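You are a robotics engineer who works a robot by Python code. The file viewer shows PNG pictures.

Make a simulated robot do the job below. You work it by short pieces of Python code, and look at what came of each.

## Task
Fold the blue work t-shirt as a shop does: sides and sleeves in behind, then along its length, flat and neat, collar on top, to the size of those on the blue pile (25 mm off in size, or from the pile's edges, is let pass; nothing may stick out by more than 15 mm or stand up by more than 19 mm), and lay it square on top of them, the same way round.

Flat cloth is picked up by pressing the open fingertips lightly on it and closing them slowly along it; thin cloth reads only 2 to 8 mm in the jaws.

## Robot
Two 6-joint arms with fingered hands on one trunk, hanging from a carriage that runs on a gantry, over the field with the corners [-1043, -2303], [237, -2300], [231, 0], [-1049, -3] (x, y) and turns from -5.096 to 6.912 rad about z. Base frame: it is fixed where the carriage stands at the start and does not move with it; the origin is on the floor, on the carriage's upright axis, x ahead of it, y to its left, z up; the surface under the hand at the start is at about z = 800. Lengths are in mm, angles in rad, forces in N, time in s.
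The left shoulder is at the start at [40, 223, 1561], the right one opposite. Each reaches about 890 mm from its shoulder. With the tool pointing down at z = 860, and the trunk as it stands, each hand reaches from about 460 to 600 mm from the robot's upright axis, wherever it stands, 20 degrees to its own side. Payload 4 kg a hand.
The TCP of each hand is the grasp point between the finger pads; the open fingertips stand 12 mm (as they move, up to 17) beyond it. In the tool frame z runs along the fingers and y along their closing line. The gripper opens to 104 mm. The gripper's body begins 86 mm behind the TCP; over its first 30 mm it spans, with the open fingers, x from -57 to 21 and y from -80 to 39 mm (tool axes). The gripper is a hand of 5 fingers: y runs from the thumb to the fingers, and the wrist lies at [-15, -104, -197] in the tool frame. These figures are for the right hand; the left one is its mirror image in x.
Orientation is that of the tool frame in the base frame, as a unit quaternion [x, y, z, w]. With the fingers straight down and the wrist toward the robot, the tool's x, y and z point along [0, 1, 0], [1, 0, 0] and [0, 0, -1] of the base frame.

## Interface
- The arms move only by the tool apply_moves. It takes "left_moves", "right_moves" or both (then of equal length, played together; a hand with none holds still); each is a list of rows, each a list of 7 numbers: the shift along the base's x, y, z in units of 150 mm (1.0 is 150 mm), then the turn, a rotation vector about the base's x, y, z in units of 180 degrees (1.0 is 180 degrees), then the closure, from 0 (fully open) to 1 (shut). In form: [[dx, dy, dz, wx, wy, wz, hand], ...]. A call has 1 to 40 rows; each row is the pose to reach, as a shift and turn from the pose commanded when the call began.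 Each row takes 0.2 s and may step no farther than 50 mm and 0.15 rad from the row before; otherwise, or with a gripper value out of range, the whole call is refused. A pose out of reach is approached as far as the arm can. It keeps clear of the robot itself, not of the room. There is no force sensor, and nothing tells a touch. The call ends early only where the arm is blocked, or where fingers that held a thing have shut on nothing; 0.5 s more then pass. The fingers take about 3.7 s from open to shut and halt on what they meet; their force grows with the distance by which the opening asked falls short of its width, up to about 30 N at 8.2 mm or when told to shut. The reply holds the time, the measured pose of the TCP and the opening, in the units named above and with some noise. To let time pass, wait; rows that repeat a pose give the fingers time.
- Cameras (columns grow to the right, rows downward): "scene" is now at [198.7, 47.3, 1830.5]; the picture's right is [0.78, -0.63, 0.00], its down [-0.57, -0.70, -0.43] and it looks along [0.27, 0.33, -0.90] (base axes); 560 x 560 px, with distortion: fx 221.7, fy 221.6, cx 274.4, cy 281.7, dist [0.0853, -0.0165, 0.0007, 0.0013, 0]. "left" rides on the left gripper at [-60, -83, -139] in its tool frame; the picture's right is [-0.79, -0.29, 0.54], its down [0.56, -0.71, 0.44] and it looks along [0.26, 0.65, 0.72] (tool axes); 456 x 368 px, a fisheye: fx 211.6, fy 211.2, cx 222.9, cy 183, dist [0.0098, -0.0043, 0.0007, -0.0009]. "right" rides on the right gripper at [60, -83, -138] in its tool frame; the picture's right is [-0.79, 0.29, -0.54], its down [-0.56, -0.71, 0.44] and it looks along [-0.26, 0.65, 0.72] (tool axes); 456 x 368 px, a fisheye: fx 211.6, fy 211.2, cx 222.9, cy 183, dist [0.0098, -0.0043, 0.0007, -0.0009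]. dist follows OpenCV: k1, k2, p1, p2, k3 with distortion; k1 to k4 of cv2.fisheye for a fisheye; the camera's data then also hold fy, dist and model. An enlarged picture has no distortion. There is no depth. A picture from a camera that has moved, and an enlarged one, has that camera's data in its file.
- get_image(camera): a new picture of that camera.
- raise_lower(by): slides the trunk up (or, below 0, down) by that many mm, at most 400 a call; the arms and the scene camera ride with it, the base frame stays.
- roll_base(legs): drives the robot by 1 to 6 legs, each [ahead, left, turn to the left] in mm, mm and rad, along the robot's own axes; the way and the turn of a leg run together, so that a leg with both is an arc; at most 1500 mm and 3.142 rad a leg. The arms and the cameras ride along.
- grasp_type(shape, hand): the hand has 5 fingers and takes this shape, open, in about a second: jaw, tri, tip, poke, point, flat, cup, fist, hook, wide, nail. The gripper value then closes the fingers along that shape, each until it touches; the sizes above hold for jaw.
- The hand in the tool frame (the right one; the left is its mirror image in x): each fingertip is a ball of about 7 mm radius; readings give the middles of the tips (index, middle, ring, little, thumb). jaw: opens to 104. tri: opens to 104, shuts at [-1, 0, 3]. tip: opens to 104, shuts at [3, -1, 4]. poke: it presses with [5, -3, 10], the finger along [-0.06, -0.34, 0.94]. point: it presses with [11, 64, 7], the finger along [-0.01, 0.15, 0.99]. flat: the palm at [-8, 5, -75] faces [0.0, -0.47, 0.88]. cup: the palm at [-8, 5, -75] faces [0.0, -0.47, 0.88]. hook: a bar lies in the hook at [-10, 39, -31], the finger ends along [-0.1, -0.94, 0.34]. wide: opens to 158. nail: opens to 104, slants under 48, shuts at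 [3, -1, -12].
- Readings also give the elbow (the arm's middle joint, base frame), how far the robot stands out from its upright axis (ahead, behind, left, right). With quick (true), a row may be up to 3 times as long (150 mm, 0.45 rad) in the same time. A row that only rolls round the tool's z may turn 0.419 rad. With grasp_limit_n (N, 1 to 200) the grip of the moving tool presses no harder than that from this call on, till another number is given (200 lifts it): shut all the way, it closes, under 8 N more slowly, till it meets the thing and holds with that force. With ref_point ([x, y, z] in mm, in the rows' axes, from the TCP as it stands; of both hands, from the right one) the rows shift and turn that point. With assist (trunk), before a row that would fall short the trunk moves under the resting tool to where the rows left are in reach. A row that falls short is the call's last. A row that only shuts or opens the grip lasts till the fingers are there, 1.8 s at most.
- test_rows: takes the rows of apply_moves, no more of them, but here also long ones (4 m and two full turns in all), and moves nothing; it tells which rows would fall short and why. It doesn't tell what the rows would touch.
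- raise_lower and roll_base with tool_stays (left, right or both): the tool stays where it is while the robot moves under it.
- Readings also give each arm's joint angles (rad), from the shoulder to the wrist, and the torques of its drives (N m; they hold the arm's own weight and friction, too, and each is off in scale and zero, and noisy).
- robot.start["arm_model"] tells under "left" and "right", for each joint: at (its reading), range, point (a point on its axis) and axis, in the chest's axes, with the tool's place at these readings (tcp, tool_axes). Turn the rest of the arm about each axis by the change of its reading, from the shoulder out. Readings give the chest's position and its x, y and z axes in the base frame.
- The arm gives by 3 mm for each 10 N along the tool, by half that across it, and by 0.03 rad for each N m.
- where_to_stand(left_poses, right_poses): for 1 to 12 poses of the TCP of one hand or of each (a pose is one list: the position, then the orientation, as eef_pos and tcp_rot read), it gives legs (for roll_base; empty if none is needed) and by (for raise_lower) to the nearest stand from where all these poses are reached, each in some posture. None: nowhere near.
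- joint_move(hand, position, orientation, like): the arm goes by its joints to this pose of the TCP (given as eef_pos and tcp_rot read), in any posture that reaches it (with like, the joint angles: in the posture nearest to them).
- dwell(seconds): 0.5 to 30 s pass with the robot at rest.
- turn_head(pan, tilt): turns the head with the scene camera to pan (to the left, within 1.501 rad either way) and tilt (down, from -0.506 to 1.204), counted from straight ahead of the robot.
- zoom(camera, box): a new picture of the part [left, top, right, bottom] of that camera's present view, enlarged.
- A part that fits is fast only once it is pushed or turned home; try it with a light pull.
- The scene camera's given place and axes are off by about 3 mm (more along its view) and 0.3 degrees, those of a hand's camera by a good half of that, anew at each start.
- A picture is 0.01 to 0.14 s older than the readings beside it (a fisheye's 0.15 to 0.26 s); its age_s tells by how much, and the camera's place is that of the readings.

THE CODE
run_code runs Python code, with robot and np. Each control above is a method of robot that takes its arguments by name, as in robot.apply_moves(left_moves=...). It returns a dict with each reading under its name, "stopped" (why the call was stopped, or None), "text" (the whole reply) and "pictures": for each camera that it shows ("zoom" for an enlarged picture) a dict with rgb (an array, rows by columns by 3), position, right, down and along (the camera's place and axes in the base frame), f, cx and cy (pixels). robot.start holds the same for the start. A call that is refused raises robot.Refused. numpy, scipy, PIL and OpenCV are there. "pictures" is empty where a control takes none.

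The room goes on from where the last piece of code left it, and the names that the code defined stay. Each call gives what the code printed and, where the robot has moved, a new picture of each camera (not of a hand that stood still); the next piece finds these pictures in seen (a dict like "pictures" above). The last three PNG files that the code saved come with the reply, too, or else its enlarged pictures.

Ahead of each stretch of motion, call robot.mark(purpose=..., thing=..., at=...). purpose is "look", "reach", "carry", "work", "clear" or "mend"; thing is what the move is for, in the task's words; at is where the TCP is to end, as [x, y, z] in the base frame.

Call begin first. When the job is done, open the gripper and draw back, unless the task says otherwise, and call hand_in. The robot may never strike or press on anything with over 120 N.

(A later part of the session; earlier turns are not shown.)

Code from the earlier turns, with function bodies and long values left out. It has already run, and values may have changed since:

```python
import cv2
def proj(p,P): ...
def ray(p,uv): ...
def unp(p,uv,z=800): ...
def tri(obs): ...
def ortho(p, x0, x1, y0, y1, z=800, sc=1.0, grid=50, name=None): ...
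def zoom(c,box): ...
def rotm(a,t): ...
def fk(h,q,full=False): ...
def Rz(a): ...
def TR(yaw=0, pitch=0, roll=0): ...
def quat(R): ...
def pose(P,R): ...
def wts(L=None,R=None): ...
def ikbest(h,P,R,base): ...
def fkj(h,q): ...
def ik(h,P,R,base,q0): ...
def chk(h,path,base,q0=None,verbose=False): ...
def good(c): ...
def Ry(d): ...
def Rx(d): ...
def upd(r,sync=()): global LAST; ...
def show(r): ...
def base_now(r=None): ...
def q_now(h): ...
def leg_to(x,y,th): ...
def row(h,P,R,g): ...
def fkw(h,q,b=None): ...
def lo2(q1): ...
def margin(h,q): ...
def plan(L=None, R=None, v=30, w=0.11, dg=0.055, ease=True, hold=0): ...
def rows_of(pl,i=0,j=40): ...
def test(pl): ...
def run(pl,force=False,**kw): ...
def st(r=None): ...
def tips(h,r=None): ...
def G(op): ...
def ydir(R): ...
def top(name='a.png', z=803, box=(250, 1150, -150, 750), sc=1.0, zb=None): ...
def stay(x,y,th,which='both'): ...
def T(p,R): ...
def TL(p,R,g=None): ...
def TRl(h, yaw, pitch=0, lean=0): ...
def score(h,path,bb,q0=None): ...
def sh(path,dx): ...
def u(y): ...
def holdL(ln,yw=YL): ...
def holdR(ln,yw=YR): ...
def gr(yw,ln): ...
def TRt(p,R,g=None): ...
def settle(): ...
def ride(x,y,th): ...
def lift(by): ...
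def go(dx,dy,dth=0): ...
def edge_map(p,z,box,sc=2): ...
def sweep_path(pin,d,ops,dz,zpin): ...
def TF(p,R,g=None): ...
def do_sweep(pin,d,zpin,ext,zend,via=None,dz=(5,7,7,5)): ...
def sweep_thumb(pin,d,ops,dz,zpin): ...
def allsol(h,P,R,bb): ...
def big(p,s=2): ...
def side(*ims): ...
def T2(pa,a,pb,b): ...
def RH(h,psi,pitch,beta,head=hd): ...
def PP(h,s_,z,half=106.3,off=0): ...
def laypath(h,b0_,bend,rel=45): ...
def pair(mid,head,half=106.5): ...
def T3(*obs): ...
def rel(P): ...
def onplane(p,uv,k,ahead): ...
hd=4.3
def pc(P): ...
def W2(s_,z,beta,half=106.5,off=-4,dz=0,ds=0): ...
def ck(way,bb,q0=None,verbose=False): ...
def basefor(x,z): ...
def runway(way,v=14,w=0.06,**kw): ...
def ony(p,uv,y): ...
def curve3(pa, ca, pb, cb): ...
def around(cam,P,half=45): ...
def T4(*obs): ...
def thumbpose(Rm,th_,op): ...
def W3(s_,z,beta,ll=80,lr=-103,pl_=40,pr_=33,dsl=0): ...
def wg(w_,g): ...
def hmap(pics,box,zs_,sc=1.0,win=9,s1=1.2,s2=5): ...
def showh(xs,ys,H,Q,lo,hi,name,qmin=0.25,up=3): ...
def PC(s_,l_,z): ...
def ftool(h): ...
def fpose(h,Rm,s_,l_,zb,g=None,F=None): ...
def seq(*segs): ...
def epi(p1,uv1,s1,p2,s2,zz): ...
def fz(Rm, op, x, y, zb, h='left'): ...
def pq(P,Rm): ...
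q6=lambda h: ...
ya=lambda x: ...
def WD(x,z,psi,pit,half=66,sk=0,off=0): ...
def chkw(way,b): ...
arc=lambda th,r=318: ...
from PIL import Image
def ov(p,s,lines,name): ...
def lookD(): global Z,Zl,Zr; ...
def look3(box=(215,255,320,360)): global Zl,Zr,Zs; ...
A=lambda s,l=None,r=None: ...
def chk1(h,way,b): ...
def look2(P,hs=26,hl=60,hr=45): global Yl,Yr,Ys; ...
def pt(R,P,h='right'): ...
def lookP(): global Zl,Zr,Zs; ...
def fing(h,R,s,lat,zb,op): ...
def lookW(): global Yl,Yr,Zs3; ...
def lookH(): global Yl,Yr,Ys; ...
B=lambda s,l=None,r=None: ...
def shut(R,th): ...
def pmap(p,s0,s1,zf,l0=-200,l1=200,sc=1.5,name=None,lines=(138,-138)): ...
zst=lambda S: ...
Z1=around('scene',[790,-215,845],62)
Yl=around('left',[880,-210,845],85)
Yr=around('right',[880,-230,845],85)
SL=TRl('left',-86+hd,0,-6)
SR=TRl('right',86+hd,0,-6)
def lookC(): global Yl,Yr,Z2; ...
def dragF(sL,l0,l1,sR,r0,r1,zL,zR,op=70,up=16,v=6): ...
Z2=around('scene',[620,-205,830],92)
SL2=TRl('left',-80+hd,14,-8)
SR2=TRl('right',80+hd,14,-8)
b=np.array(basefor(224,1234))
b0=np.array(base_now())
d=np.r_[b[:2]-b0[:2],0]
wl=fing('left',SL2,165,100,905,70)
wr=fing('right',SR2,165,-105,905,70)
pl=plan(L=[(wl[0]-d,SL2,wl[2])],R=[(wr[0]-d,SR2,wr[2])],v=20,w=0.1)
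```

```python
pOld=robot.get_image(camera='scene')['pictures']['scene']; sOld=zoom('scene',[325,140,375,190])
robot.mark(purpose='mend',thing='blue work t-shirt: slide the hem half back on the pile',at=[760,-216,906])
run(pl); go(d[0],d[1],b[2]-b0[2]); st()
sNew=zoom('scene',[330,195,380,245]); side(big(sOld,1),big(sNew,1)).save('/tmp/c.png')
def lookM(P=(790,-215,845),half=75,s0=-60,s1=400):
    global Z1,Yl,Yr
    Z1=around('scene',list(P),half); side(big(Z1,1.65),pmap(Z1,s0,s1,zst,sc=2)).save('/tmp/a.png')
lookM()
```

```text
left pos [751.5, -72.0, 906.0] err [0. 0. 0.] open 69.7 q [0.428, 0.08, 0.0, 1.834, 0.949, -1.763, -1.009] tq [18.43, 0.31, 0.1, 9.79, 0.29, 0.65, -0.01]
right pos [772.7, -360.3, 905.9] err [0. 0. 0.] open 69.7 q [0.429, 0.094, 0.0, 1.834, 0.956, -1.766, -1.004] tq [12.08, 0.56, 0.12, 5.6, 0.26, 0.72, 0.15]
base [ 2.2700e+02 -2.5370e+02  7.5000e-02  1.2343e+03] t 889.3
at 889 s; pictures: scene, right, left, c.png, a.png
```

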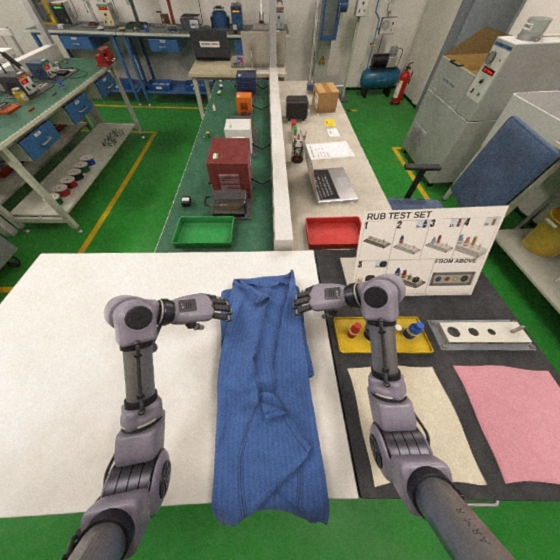

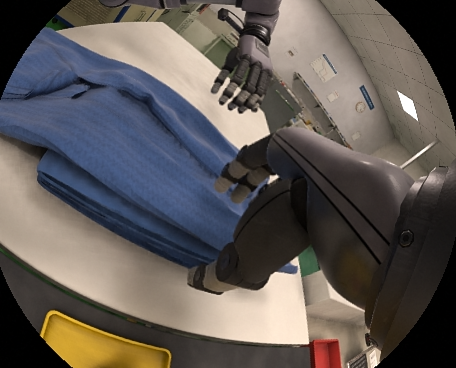

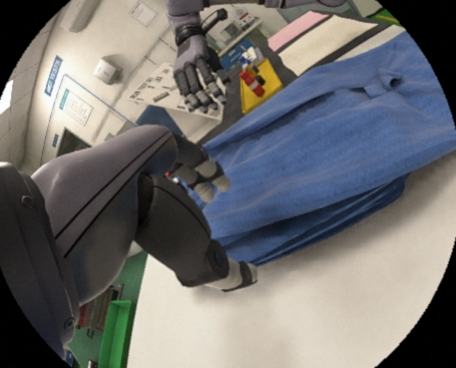

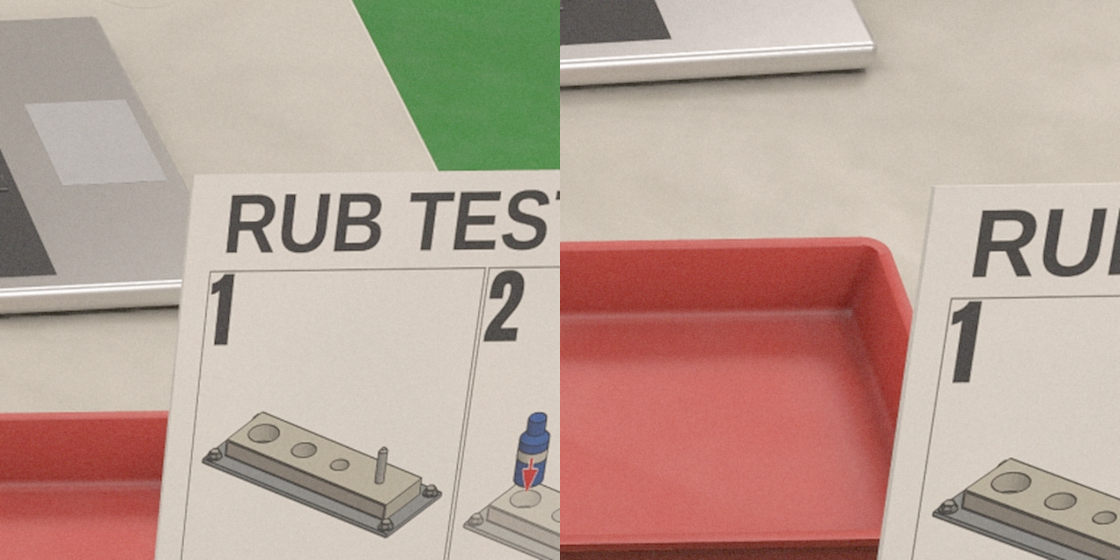

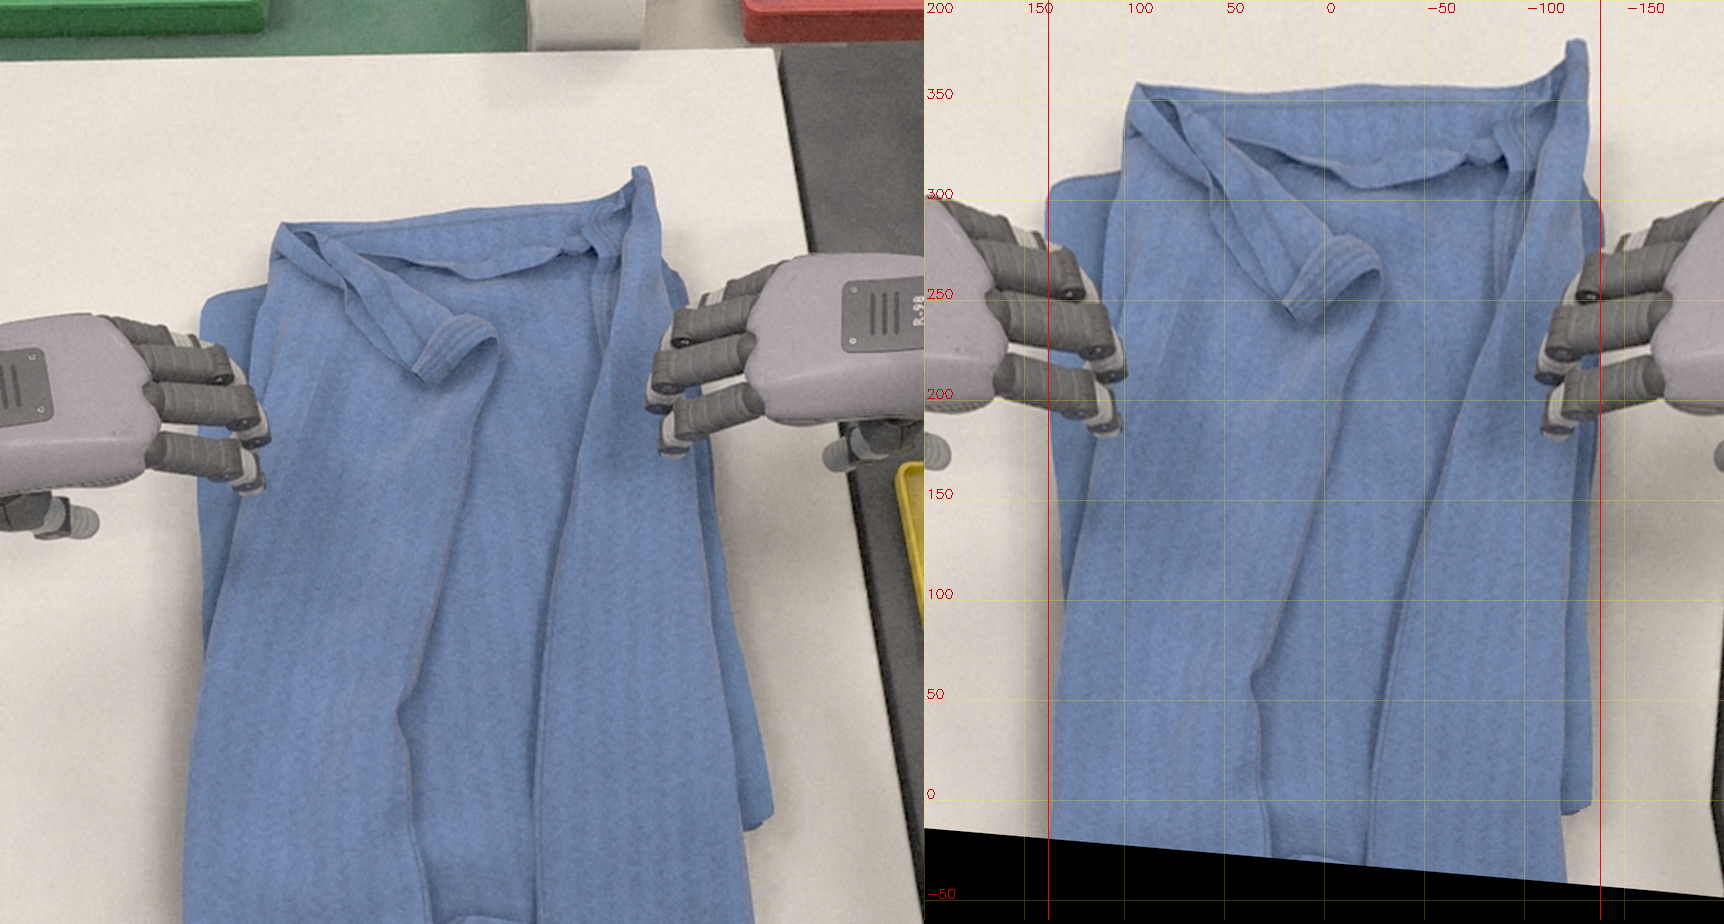

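```python
print('sign top',T4((sOld,(192,174),1),(sNew,(931-560,186),1)))
Za=around('scene',PC(250,55,850),30); Zb=around('scene',PC(250,-65,850),30); Zc=around('scene',PC(90,0,850),48)
def enh(im):
    a=np.asarray(im).astype(np.float32); g=a.mean(2,keepdims=True); b=cv2.GaussianBlur(g,(0,0),14)[...,None]
    return Image.fromarray(np.clip(a+(cv2.GaussianBlur(g,(0,0),1.2)[...,None]-b)*2.2,0,255).astype('uint8'))
side(enh(pmap(Za,130,390,848,-20,150,sc=4,lines=())),enh(pmap(Zb,130,390,848,-150,20,sc=4,lines=()))).save('/tmp/a.png')
enh(pmap(Zc,-40,230,848,-160,160,sc=3.5,lines=())).save('/tmp/b.png')
Yl=around('left',PC(270,60,850),70); Yr=around('right',PC(120,20,850),80); side(big(Yl,1.6),big(Yr,1.6)).save('/tmp/c.png')
```

```text
sign top (array([1039.2, -533.8, 1070.7]), np.float64(2.6))
at 889 s; pictures: a.png, b.png, c.png
```

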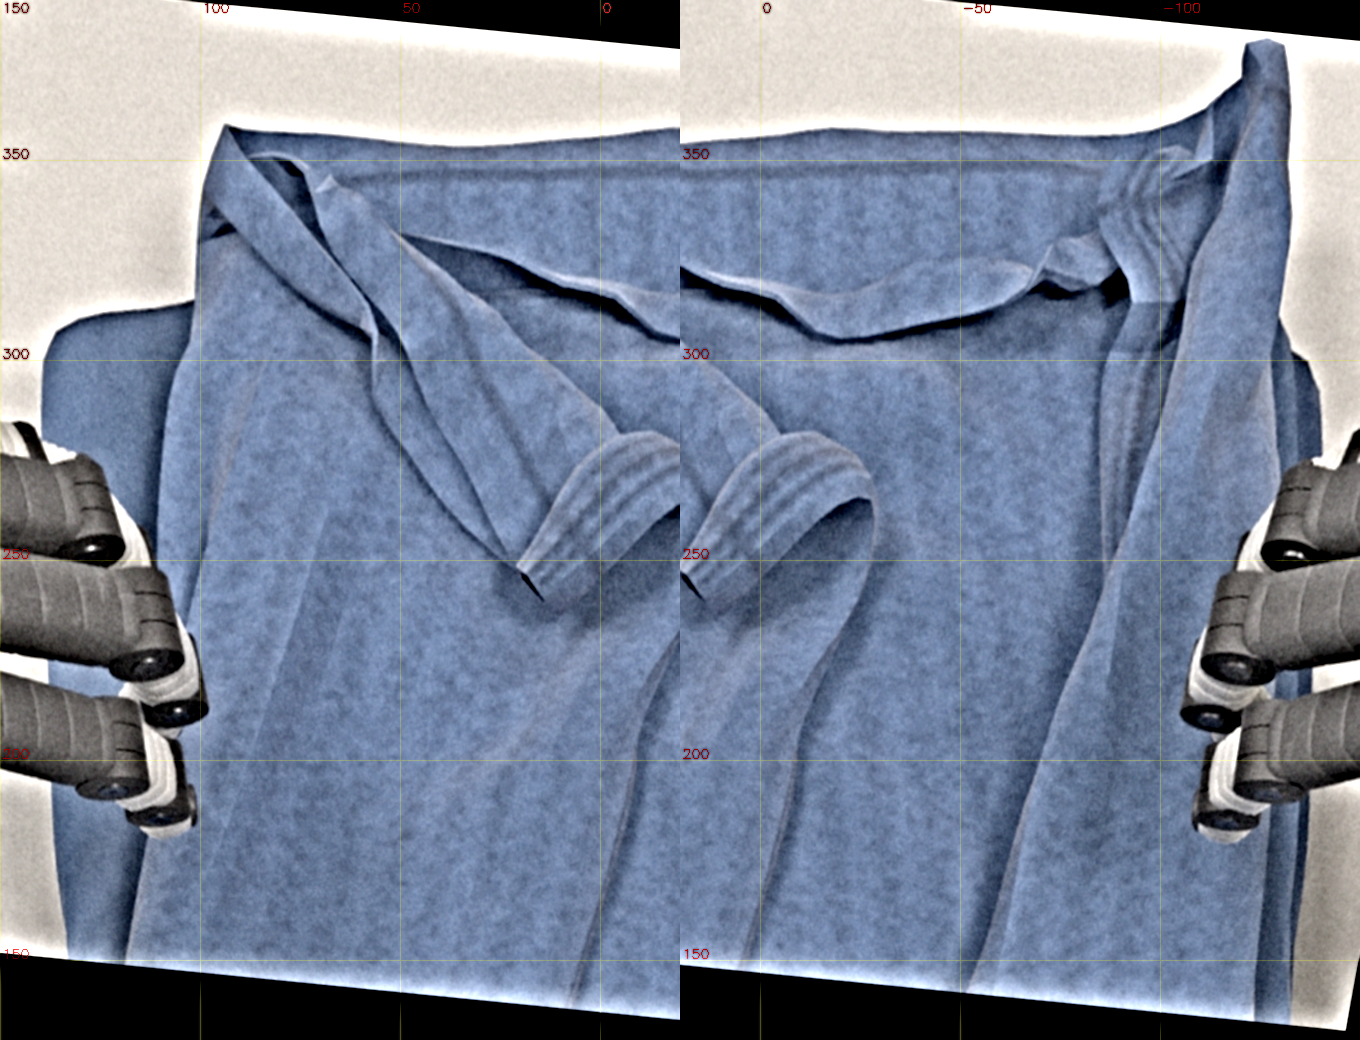

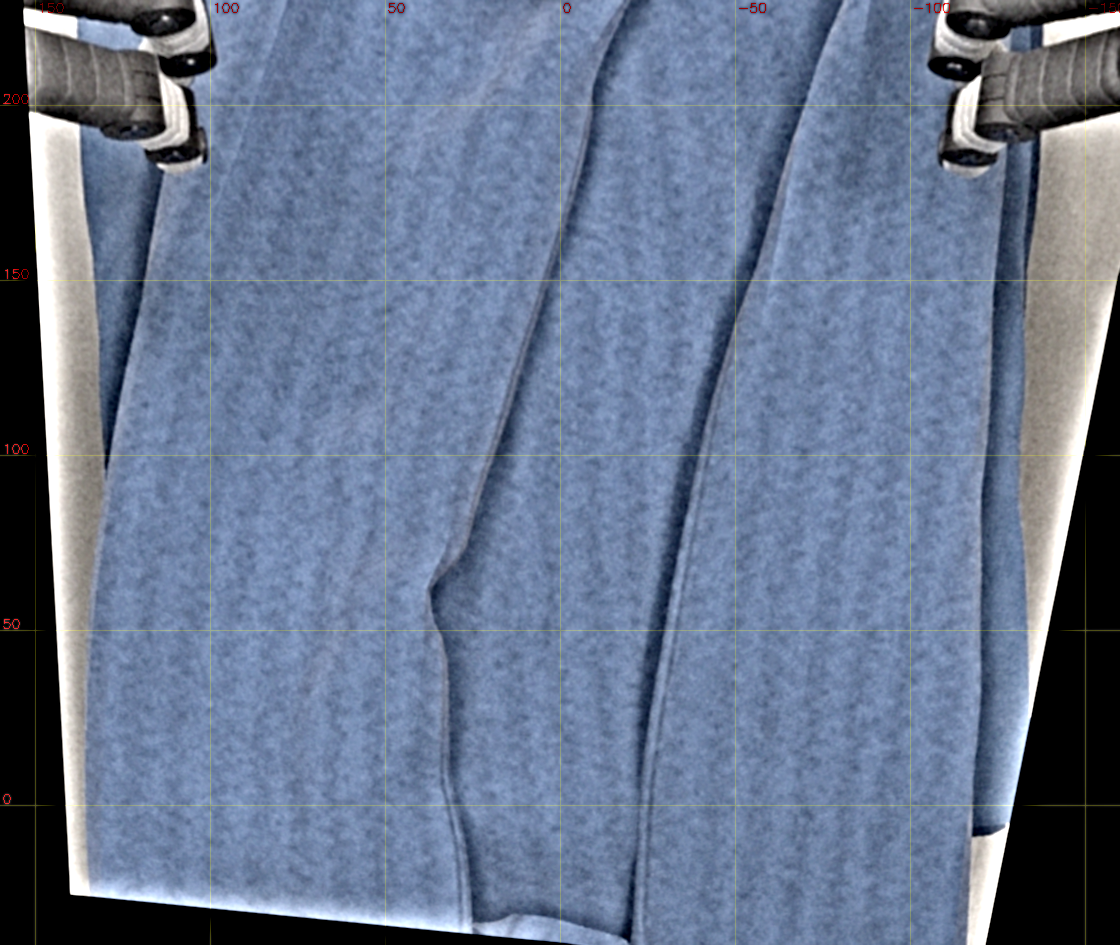

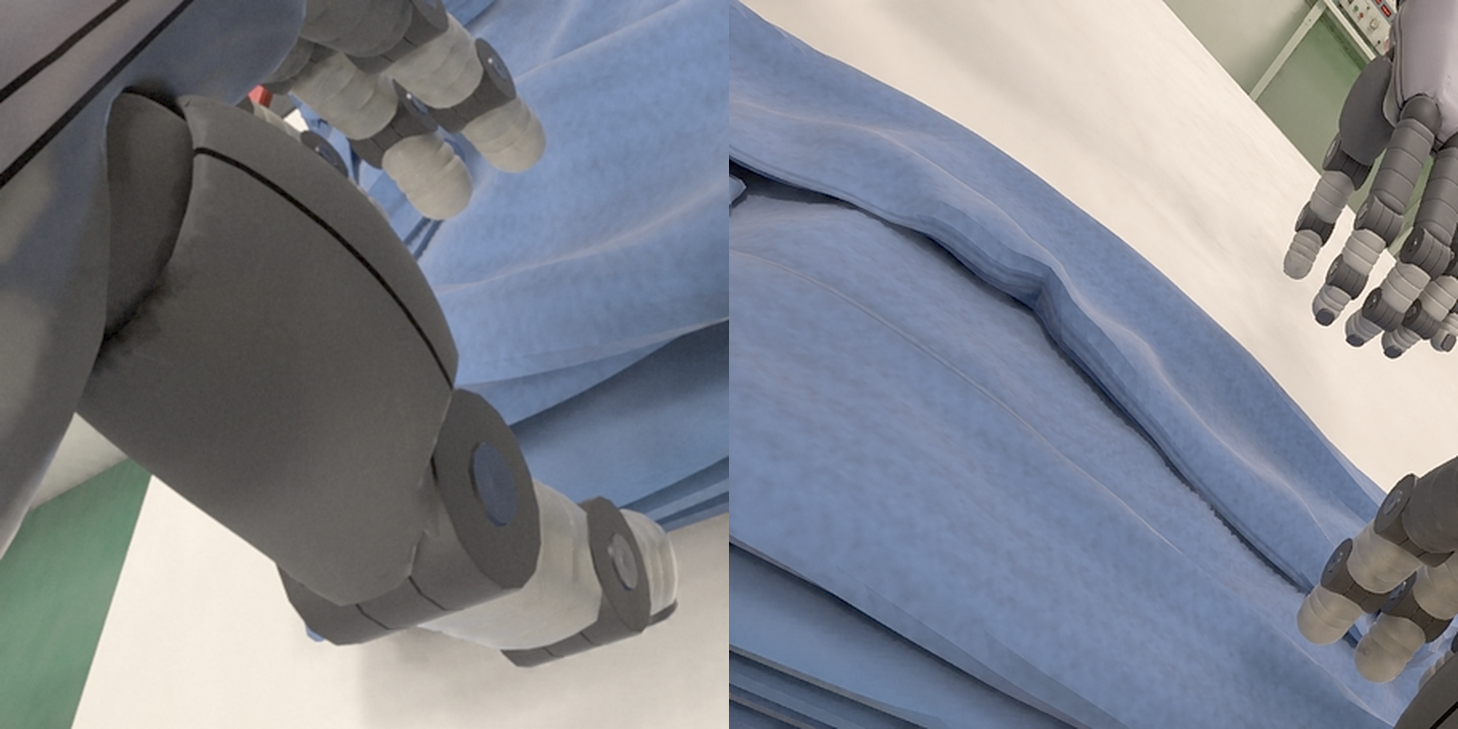

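```python
import inspect
print(st())
```

```text
left pos [751.5, -72.0, 906.0] err [0. 0. 0.] open 69.7 q [0.428, 0.08, 0.0, 1.834, 0.949, -1.763, -1.009] tq [18.43, 0.31, 0.1, 9.79, 0.29, 0.65, -0.01]
right pos [772.7, -360.3, 905.9] err [0. 0. 0.] open 69.7 q [0.429, 0.094, 0.0, 1.834, 0.956, -1.766, -1.004] tq [12.08, 0.56, 0.12, 5.6, 0.26, 0.72, 0.15]
base [ 2.2700e+02 -2.5370e+02  7.5000e-02  1.2343e+03] t 889.3
None
at 889 s; pictures: none, as the robot has not moved
```

```python
lookM()
Z3=around('scene',[900,-200,850],45); big(Z3,2).save('/tmp/b.png')
Yl=around('left',PC(290,30,855),110); Yr=around('right',PC(300,-40,855),110); side(big(Yl,1.6),big(Yr,1.6)).save('/tmp/c.png')
```

```text
at 889 s; pictures: a.png, b.png, c.png
```

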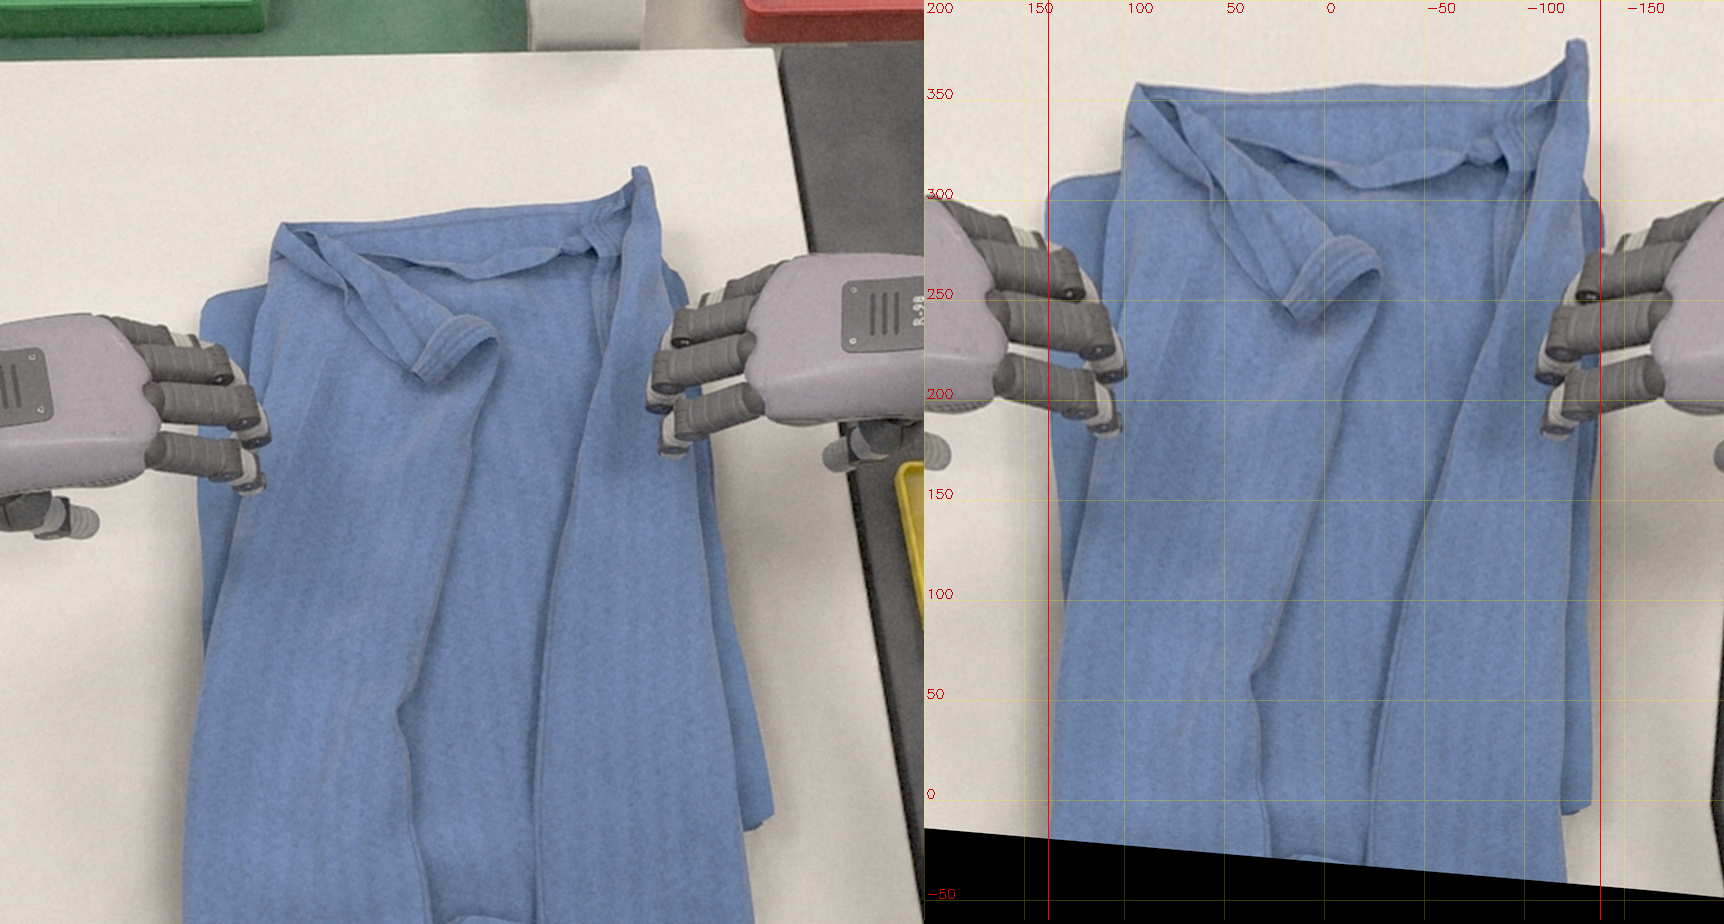

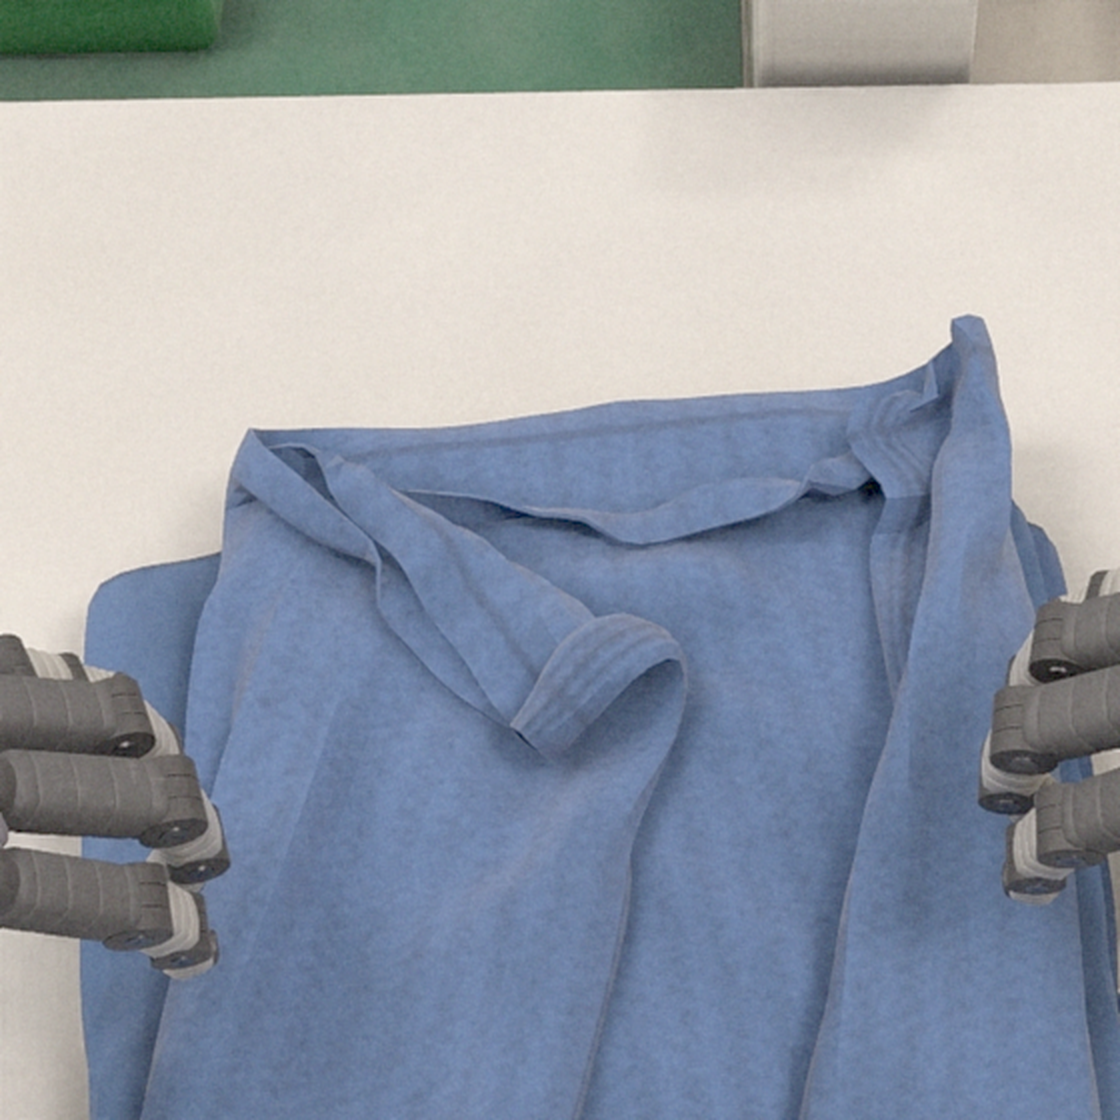

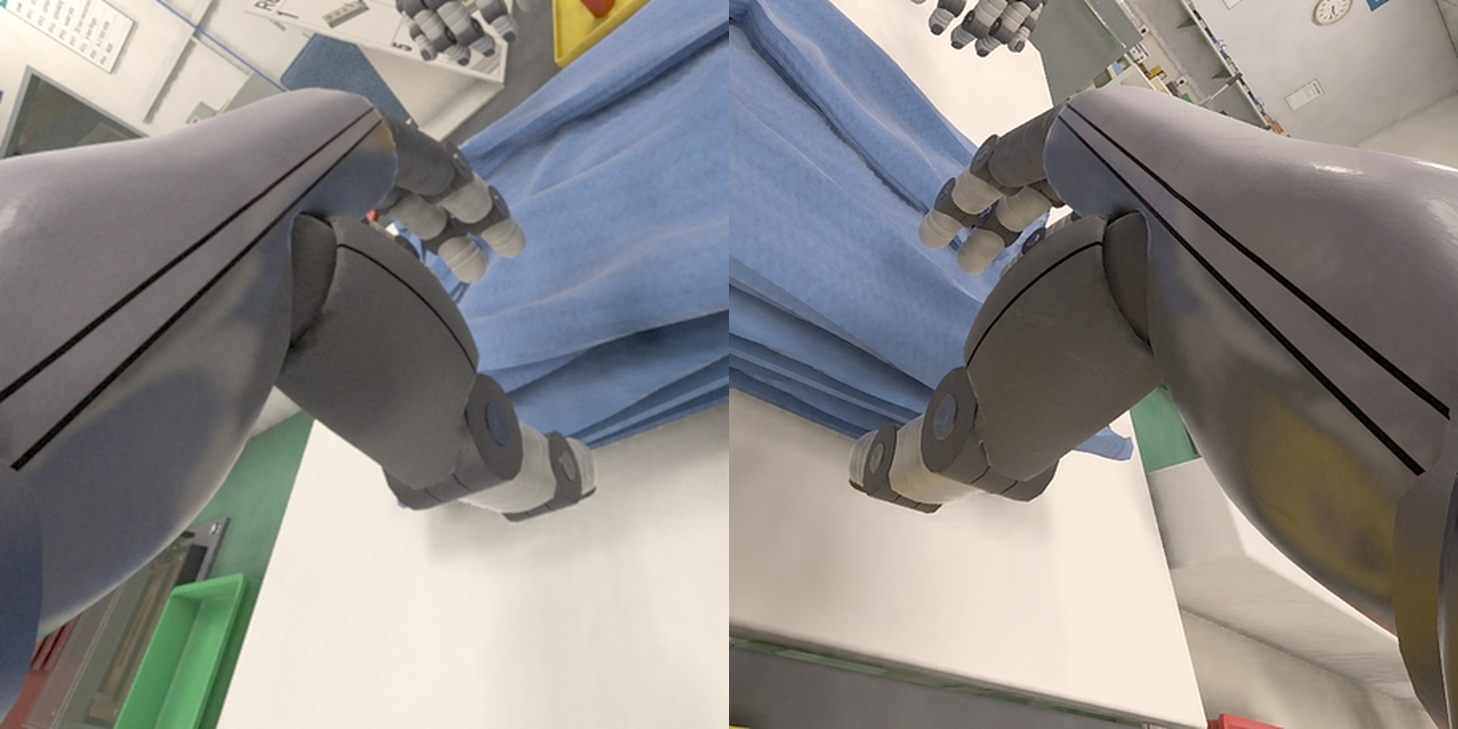

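```python
ZS0=Z3
RL=TRl('left',-36+hd,24,0); RR=TRl('right',36+hd,22,0)
wl=(PC(240,22,915),RL,G(64)); wr=(PC(290,-128,925),RR,G(50))
chk1('left',[wl,(PC(262,5,865),RL,0),(PC(345,150,950),RL,0),(PC(350,27,865),RL,0)],base_now())
chk1('right',[wr,(PC(330,-92,860),RR,0),(PC(345,-16,865),RR,0)],base_now())
pl=plan(L=[(PC(190,90,918),None,None),wl] if False else [wl],R=[wr],v=22,w=0.1)
print(test(pl))
robot.mark(purpose='reach',thing='hem tails of the blue t-shirt',at=[float(v) for v in wl[0]])
run(pl); st()
Yl=around('left',PC(265,0,862),60); Yr=around('right',PC(320,-85,855),60)
big(Yl,2.2).save('/tmp/a.png'); big(Yr,2.2).save('/tmp/b.png')
Z1=around('scene',[900,-200,850],60); big(Z1,1.6).save('/tmp/c.png')
```

```text
left [ 842. -185.  915.] e 4.9 [ 0.4  -0.4   1.71  0.22 -1.23 -0.63] elb [ 410. -151.  954.] wr [ 703.  -74. 1051.]
left [ 865. -200.  865.] e 0.0 [ 0.41 -0.4   1.51  0.22 -1.04 -0.67] elb [ 414. -151.  956.] wr [ 723.  -95. 1003.]
left [937. -50. 950.] e 0.1 [ 0.71 -0.02  1.37  0.57 -1.18 -0.59] elb [498. -17. 994.] wr [ 795.   55. 1088.]
left [ 951. -172.  865.] e 0.0 [ 0.69 -0.26  1.09  0.38 -0.88 -0.66] elb [492. -98. 998.] wr [ 809.  -67. 1003.]
right [ 903. -331.  925.] e 0.3 [ 0.55 -0.1   1.59  0.46 -1.25 -0.55] elb [ 484. -424.  957.] wr [ 782. -453. 1069.]
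right [ 940. -292.  860.] e 0.0 [ 0.62 -0.15  1.24  0.46 -1.01 -0.67] elb [ 502. -405.  975.] wr [ 819. -414. 1004.]
right [ 949. -215.  865.] e 0.2 [ 0.7  -0.29  1.08  0.32 -0.9  -0.63] elb [ 511. -358. 1001.] wr [ 829. -337. 1009.]
["left hand would fall short: row 6, 7, 8, 9 (row 6: the arm would meet the robot's body; short by 10.0 mm and 0.052 rad; another posture of the arm reaches the last pose; with assist the robot looks for a place from which the rows are in reach)"]
NOT RUN ["left hand would fall short: row 6, 7, 8, 9 (row 6: the arm would meet the robot's body; short by 10.0 mm and 0.052 rad; another posture of the arm reaches the last pose; with assist the robot looks for a place from which the rows are in reach)"]
Traceback (most recent call last):
  File "code352", line 9, in <module>
    run(pl); st()
    ~~~^^^^
  File "code19", line 37, in run
    print('NOT RUN',t);raise RuntimeError('short')
                       ^^^^^^^^^^^^^^^^^^^^^^^^^^^
RuntimeError: short
at 889 s; pictures: scene
```

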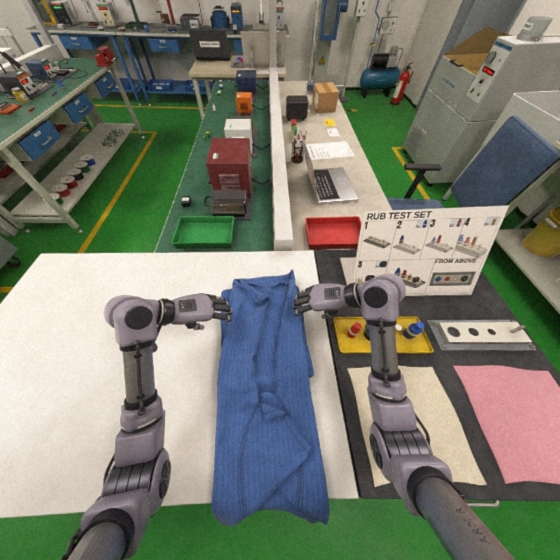

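```python
for yw,pt,ln in ((-55,24,0),(-55,24,12),(-45,24,15),(-65,24,8)):
    R_=TRl('left',yw+hd,pt,ln); print(yw,pt,ln)
    chk1('left',[(PC(245,25,915),R_,0),(PC(262,5,865),R_,0),(PC(345,150,950),R_,0),(PC(350,27,865),R_,0)],base_now())
```

```text
-55 24 0
left [ 846. -182.  915.] e 0.0 [ 0.52 -0.24  1.59  0.57 -1.39 -0.8 ] elb [447. -96. 959.] wr [ 747.  -36. 1053.]
left [ 865. -200.  865.] e 0.1 [ 0.53 -0.25  1.4   0.59 -1.24 -0.9 ] elb [ 451. -100.  963.] wr [ 765.  -55. 1003.]
left [937. -50. 950.] e 0.2 [ 0.87  0.08  1.11  0.91 -1.32 -0.92] elb [ 529.   19. 1036.] wr [ 837.   96. 1088.]
left [ 951. -172.  865.] e 0.1 [ 0.88 -0.14  0.82  0.78 -1.05 -1.05] elb [ 534.  -56. 1039.] wr [ 851.  -26. 1003.]
-55 24 12
left [ 846. -182.  915.] e 0.0 [ 0.61 -0.15  1.45  0.79 -1.46 -0.72] elb [472. -63. 972.] wr [ 780.  -13. 1046.]
left [ 865. -200.  865.] e 0.1 [ 0.64 -0.17  1.23  0.8  -1.32 -0.84] elb [480. -69. 980.] wr [799. -31. 996.]
left [937. -50. 950.] e 0.0 [ 1.07  0.11  0.72  1.07 -1.39 -1.  ] elb [ 561.   34. 1096.] wr [ 870.  119. 1081.]
left [ 951. -172.  865.] e 13.5 [ 1.17 -0.08  0.26  1.05 -1.05 -1.23] elb [ 559.  -35. 1080.] wr [ 869.   -3. 1001.]
-45 24 15
left [ 846. -182.  915.] e 0.0 [ 0.54 -0.18  1.54  0.69 -1.38 -0.58] elb [455. -76. 960.] wr [ 759.  -20. 1043.]
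left [ 865. -200.  865.] e 0.1 [ 0.57 -0.2   1.33  0.71 -1.24 -0.7 ] elb [461. -81. 966.] wr [778. -39. 993.]
left [937. -50. 950.] e 0.0 [ 0.93  0.1   0.96  1.01 -1.32 -0.77] elb [ 540.   30. 1055.] wr [ 850.  112. 1078.]
left [ 951. -172.  865.] e 0.0 [ 0.98 -0.1   0.61  0.93 -1.03 -0.95] elb [ 553.  -41. 1068.] wr [864. -10. 993.]
-65 24 8
left [ 846. -182.  915.] e 0.0 [ 0.66 -0.13  1.37  0.86 -1.52 -0.86] elb [487. -55. 984.] wr [ 798.   -9. 1049.]
left [ 865. -200.  865.] e 0.2 [ 0.71 -0.15  1.13  0.86 -1.39 -1.  ] elb [497. -62. 995.] wr [816. -28. 999.]
left [937. -50. 950.] e 6.1 [ 1.25  0.11  0.36  1.09 -1.4  -1.29] elb [ 581.   34. 1157.] wr [ 882.  121. 1085.]
left [ 951. -172.  865.] e 24.7 [ 1.19 -0.08  0.25  1.04 -1.13 -1.35] elb [ 562.  -33. 1086.] wr [ 872.   -0. 1008.]
at 889 s; pictures: none, as the robot has not moved
```

```python
RL=TRl('left',-50+hd,24,10); RR=TRl('right',40+hd,22,4)
wl=(PC(243,26,915),RL,G(64)); wr=(PC(290,-135,925),RR,G(50))
pl=plan(L=[wl],R=[wr],v=22,w=0.1)
print(test(pl))
robot.mark(purpose='reach',thing='hem tails of the blue t-shirt',at=[float(v) for v in wl[0]])
run(pl); st()
Yl=around('left',PC(265,0,862),60); Yr=around('right',PC(320,-85,855),60)
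big(Yl,2.2).save('/tmp/a.png'); big(Yr,2.2).save('/tmp/b.png')
Z1=around('scene',[900,-200,850],60); big(Z1,1.6).save('/tmp/c.png')
```

```text
['every row is in reach']
left pos [844.1, -180.5, 914.5] err [-0.3  0.4 -0.5] open 64.2 q [0.543, -0.194, 0.0, 1.548, 0.672, -1.412, -0.665] tq [20.96, -3.59, 0.34, 11.26, 0.32, 0.76, -0.05]
right pos [903.0, -337.8, 924.8] err [-0.3  0.1 -0.2] open 49.2 q [0.588, -0.014, 0.0, 1.529, 0.649, -1.304, -0.585] tq [14.47, -1.53, 0.1, 6.03, -0.18, 1.1, 0.03]
base [ 2.2690e+02 -2.5350e+02  7.5000e-02  1.2343e+03] t 891.3
at 891 s; pictures: scene, right, left, a.png, b.png, c.png
```

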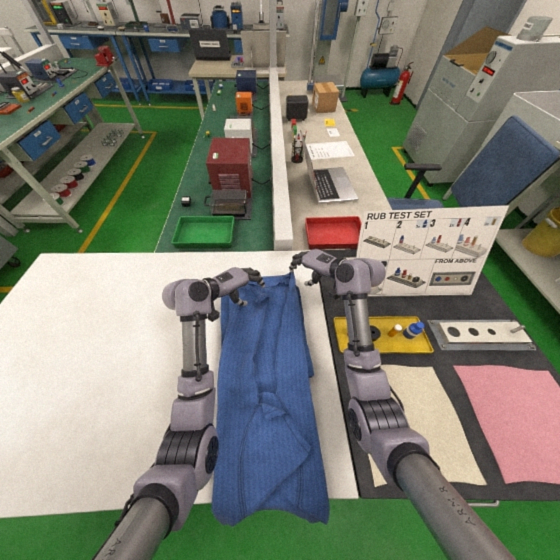

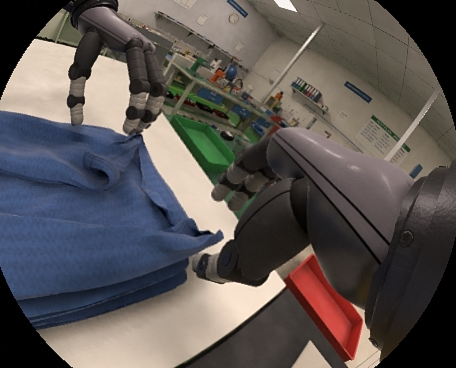

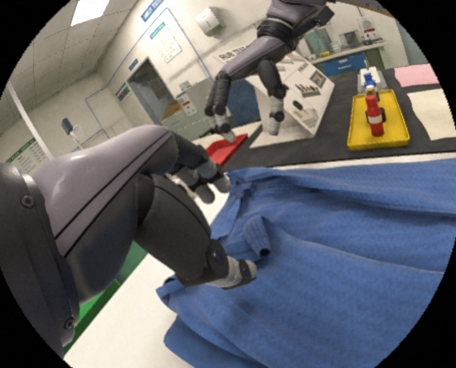

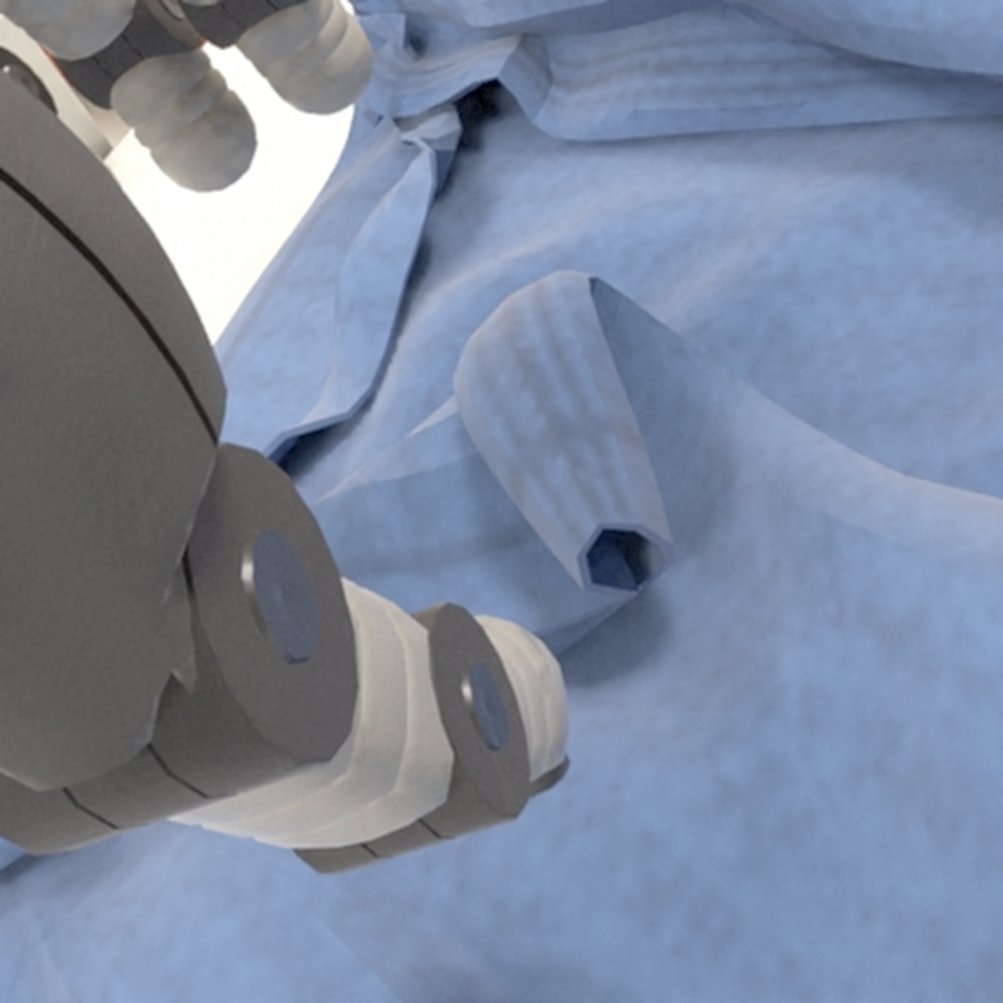

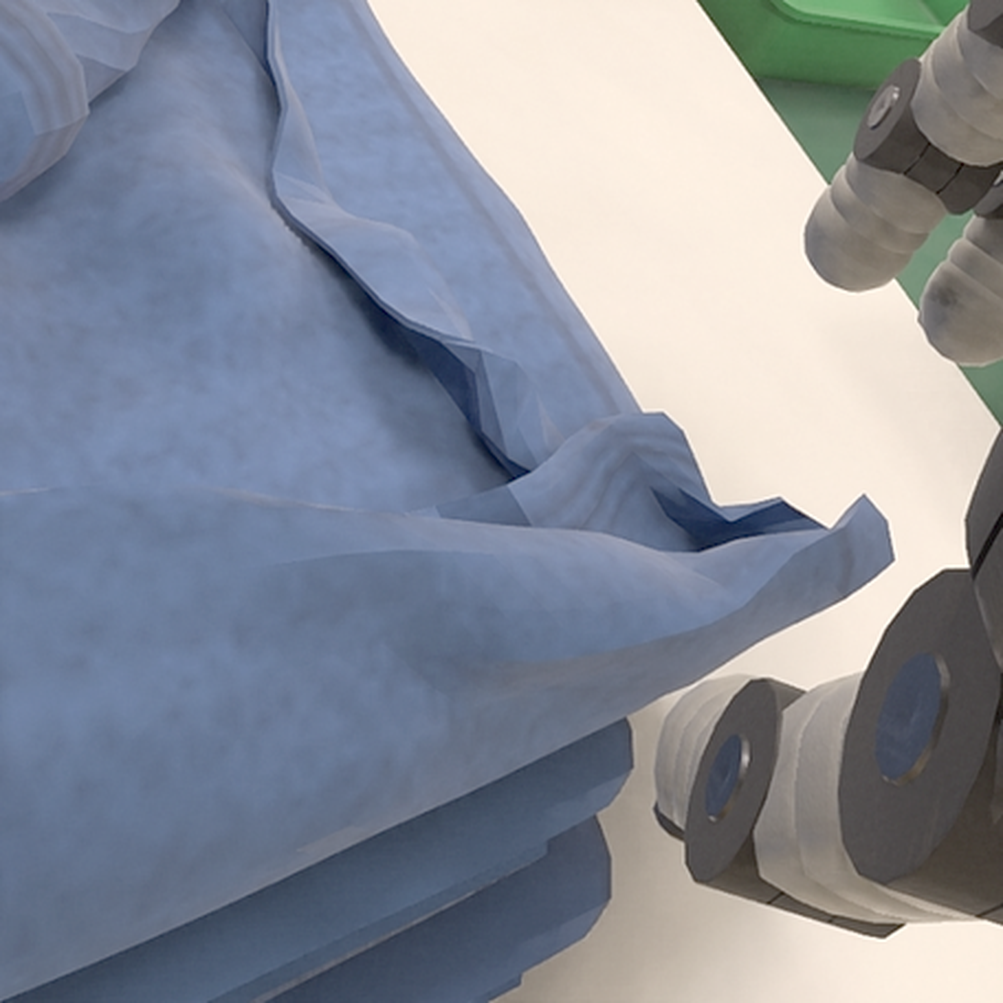

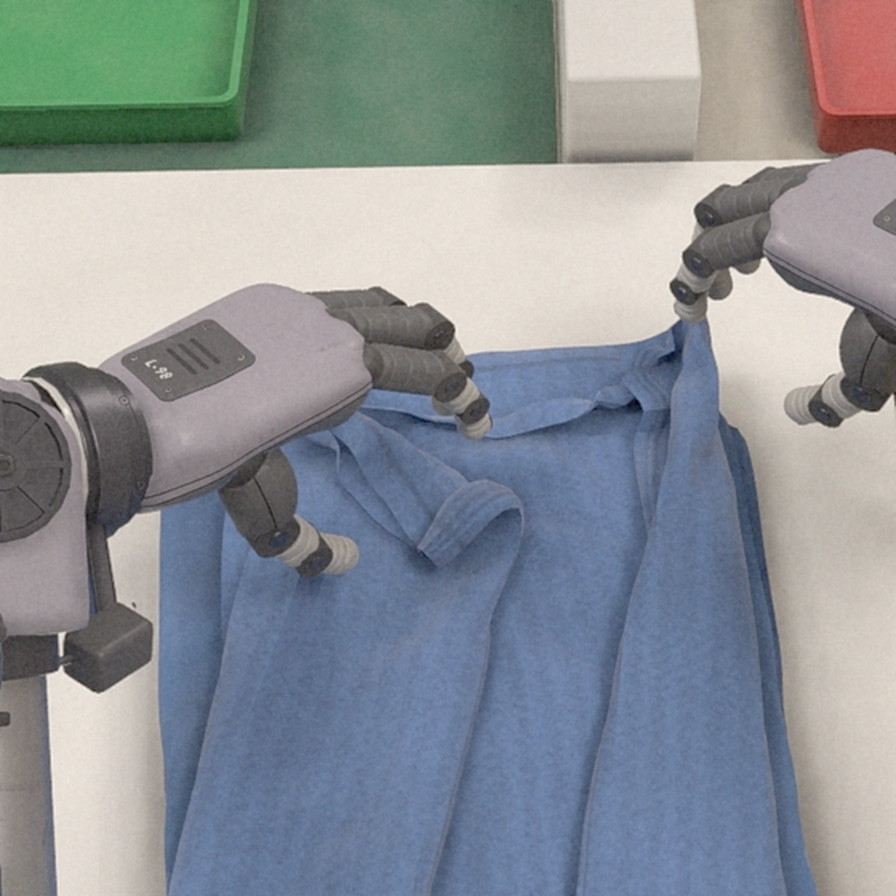

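```python
T4((Yl,(625,560),2.2),(Z1,(432,553),1.6))
T4((Yl,(575,275),2.2),(Z1,(505,490),1.6))
Yr2=around('right',PC(265,0,862),36); big(Yr2,2.2).save('/tmp/a.png')
Yl2=around('left',PC(325,-90,855),34); big(Yl2,2.2).save('/tmp/b.png')
Z4=around('scene',PC(325,-95,855),18); big(Z4,1.6).save('/tmp/c.png')
```

```text
at 891 s; pictures: a.png, b.png, c.png
```

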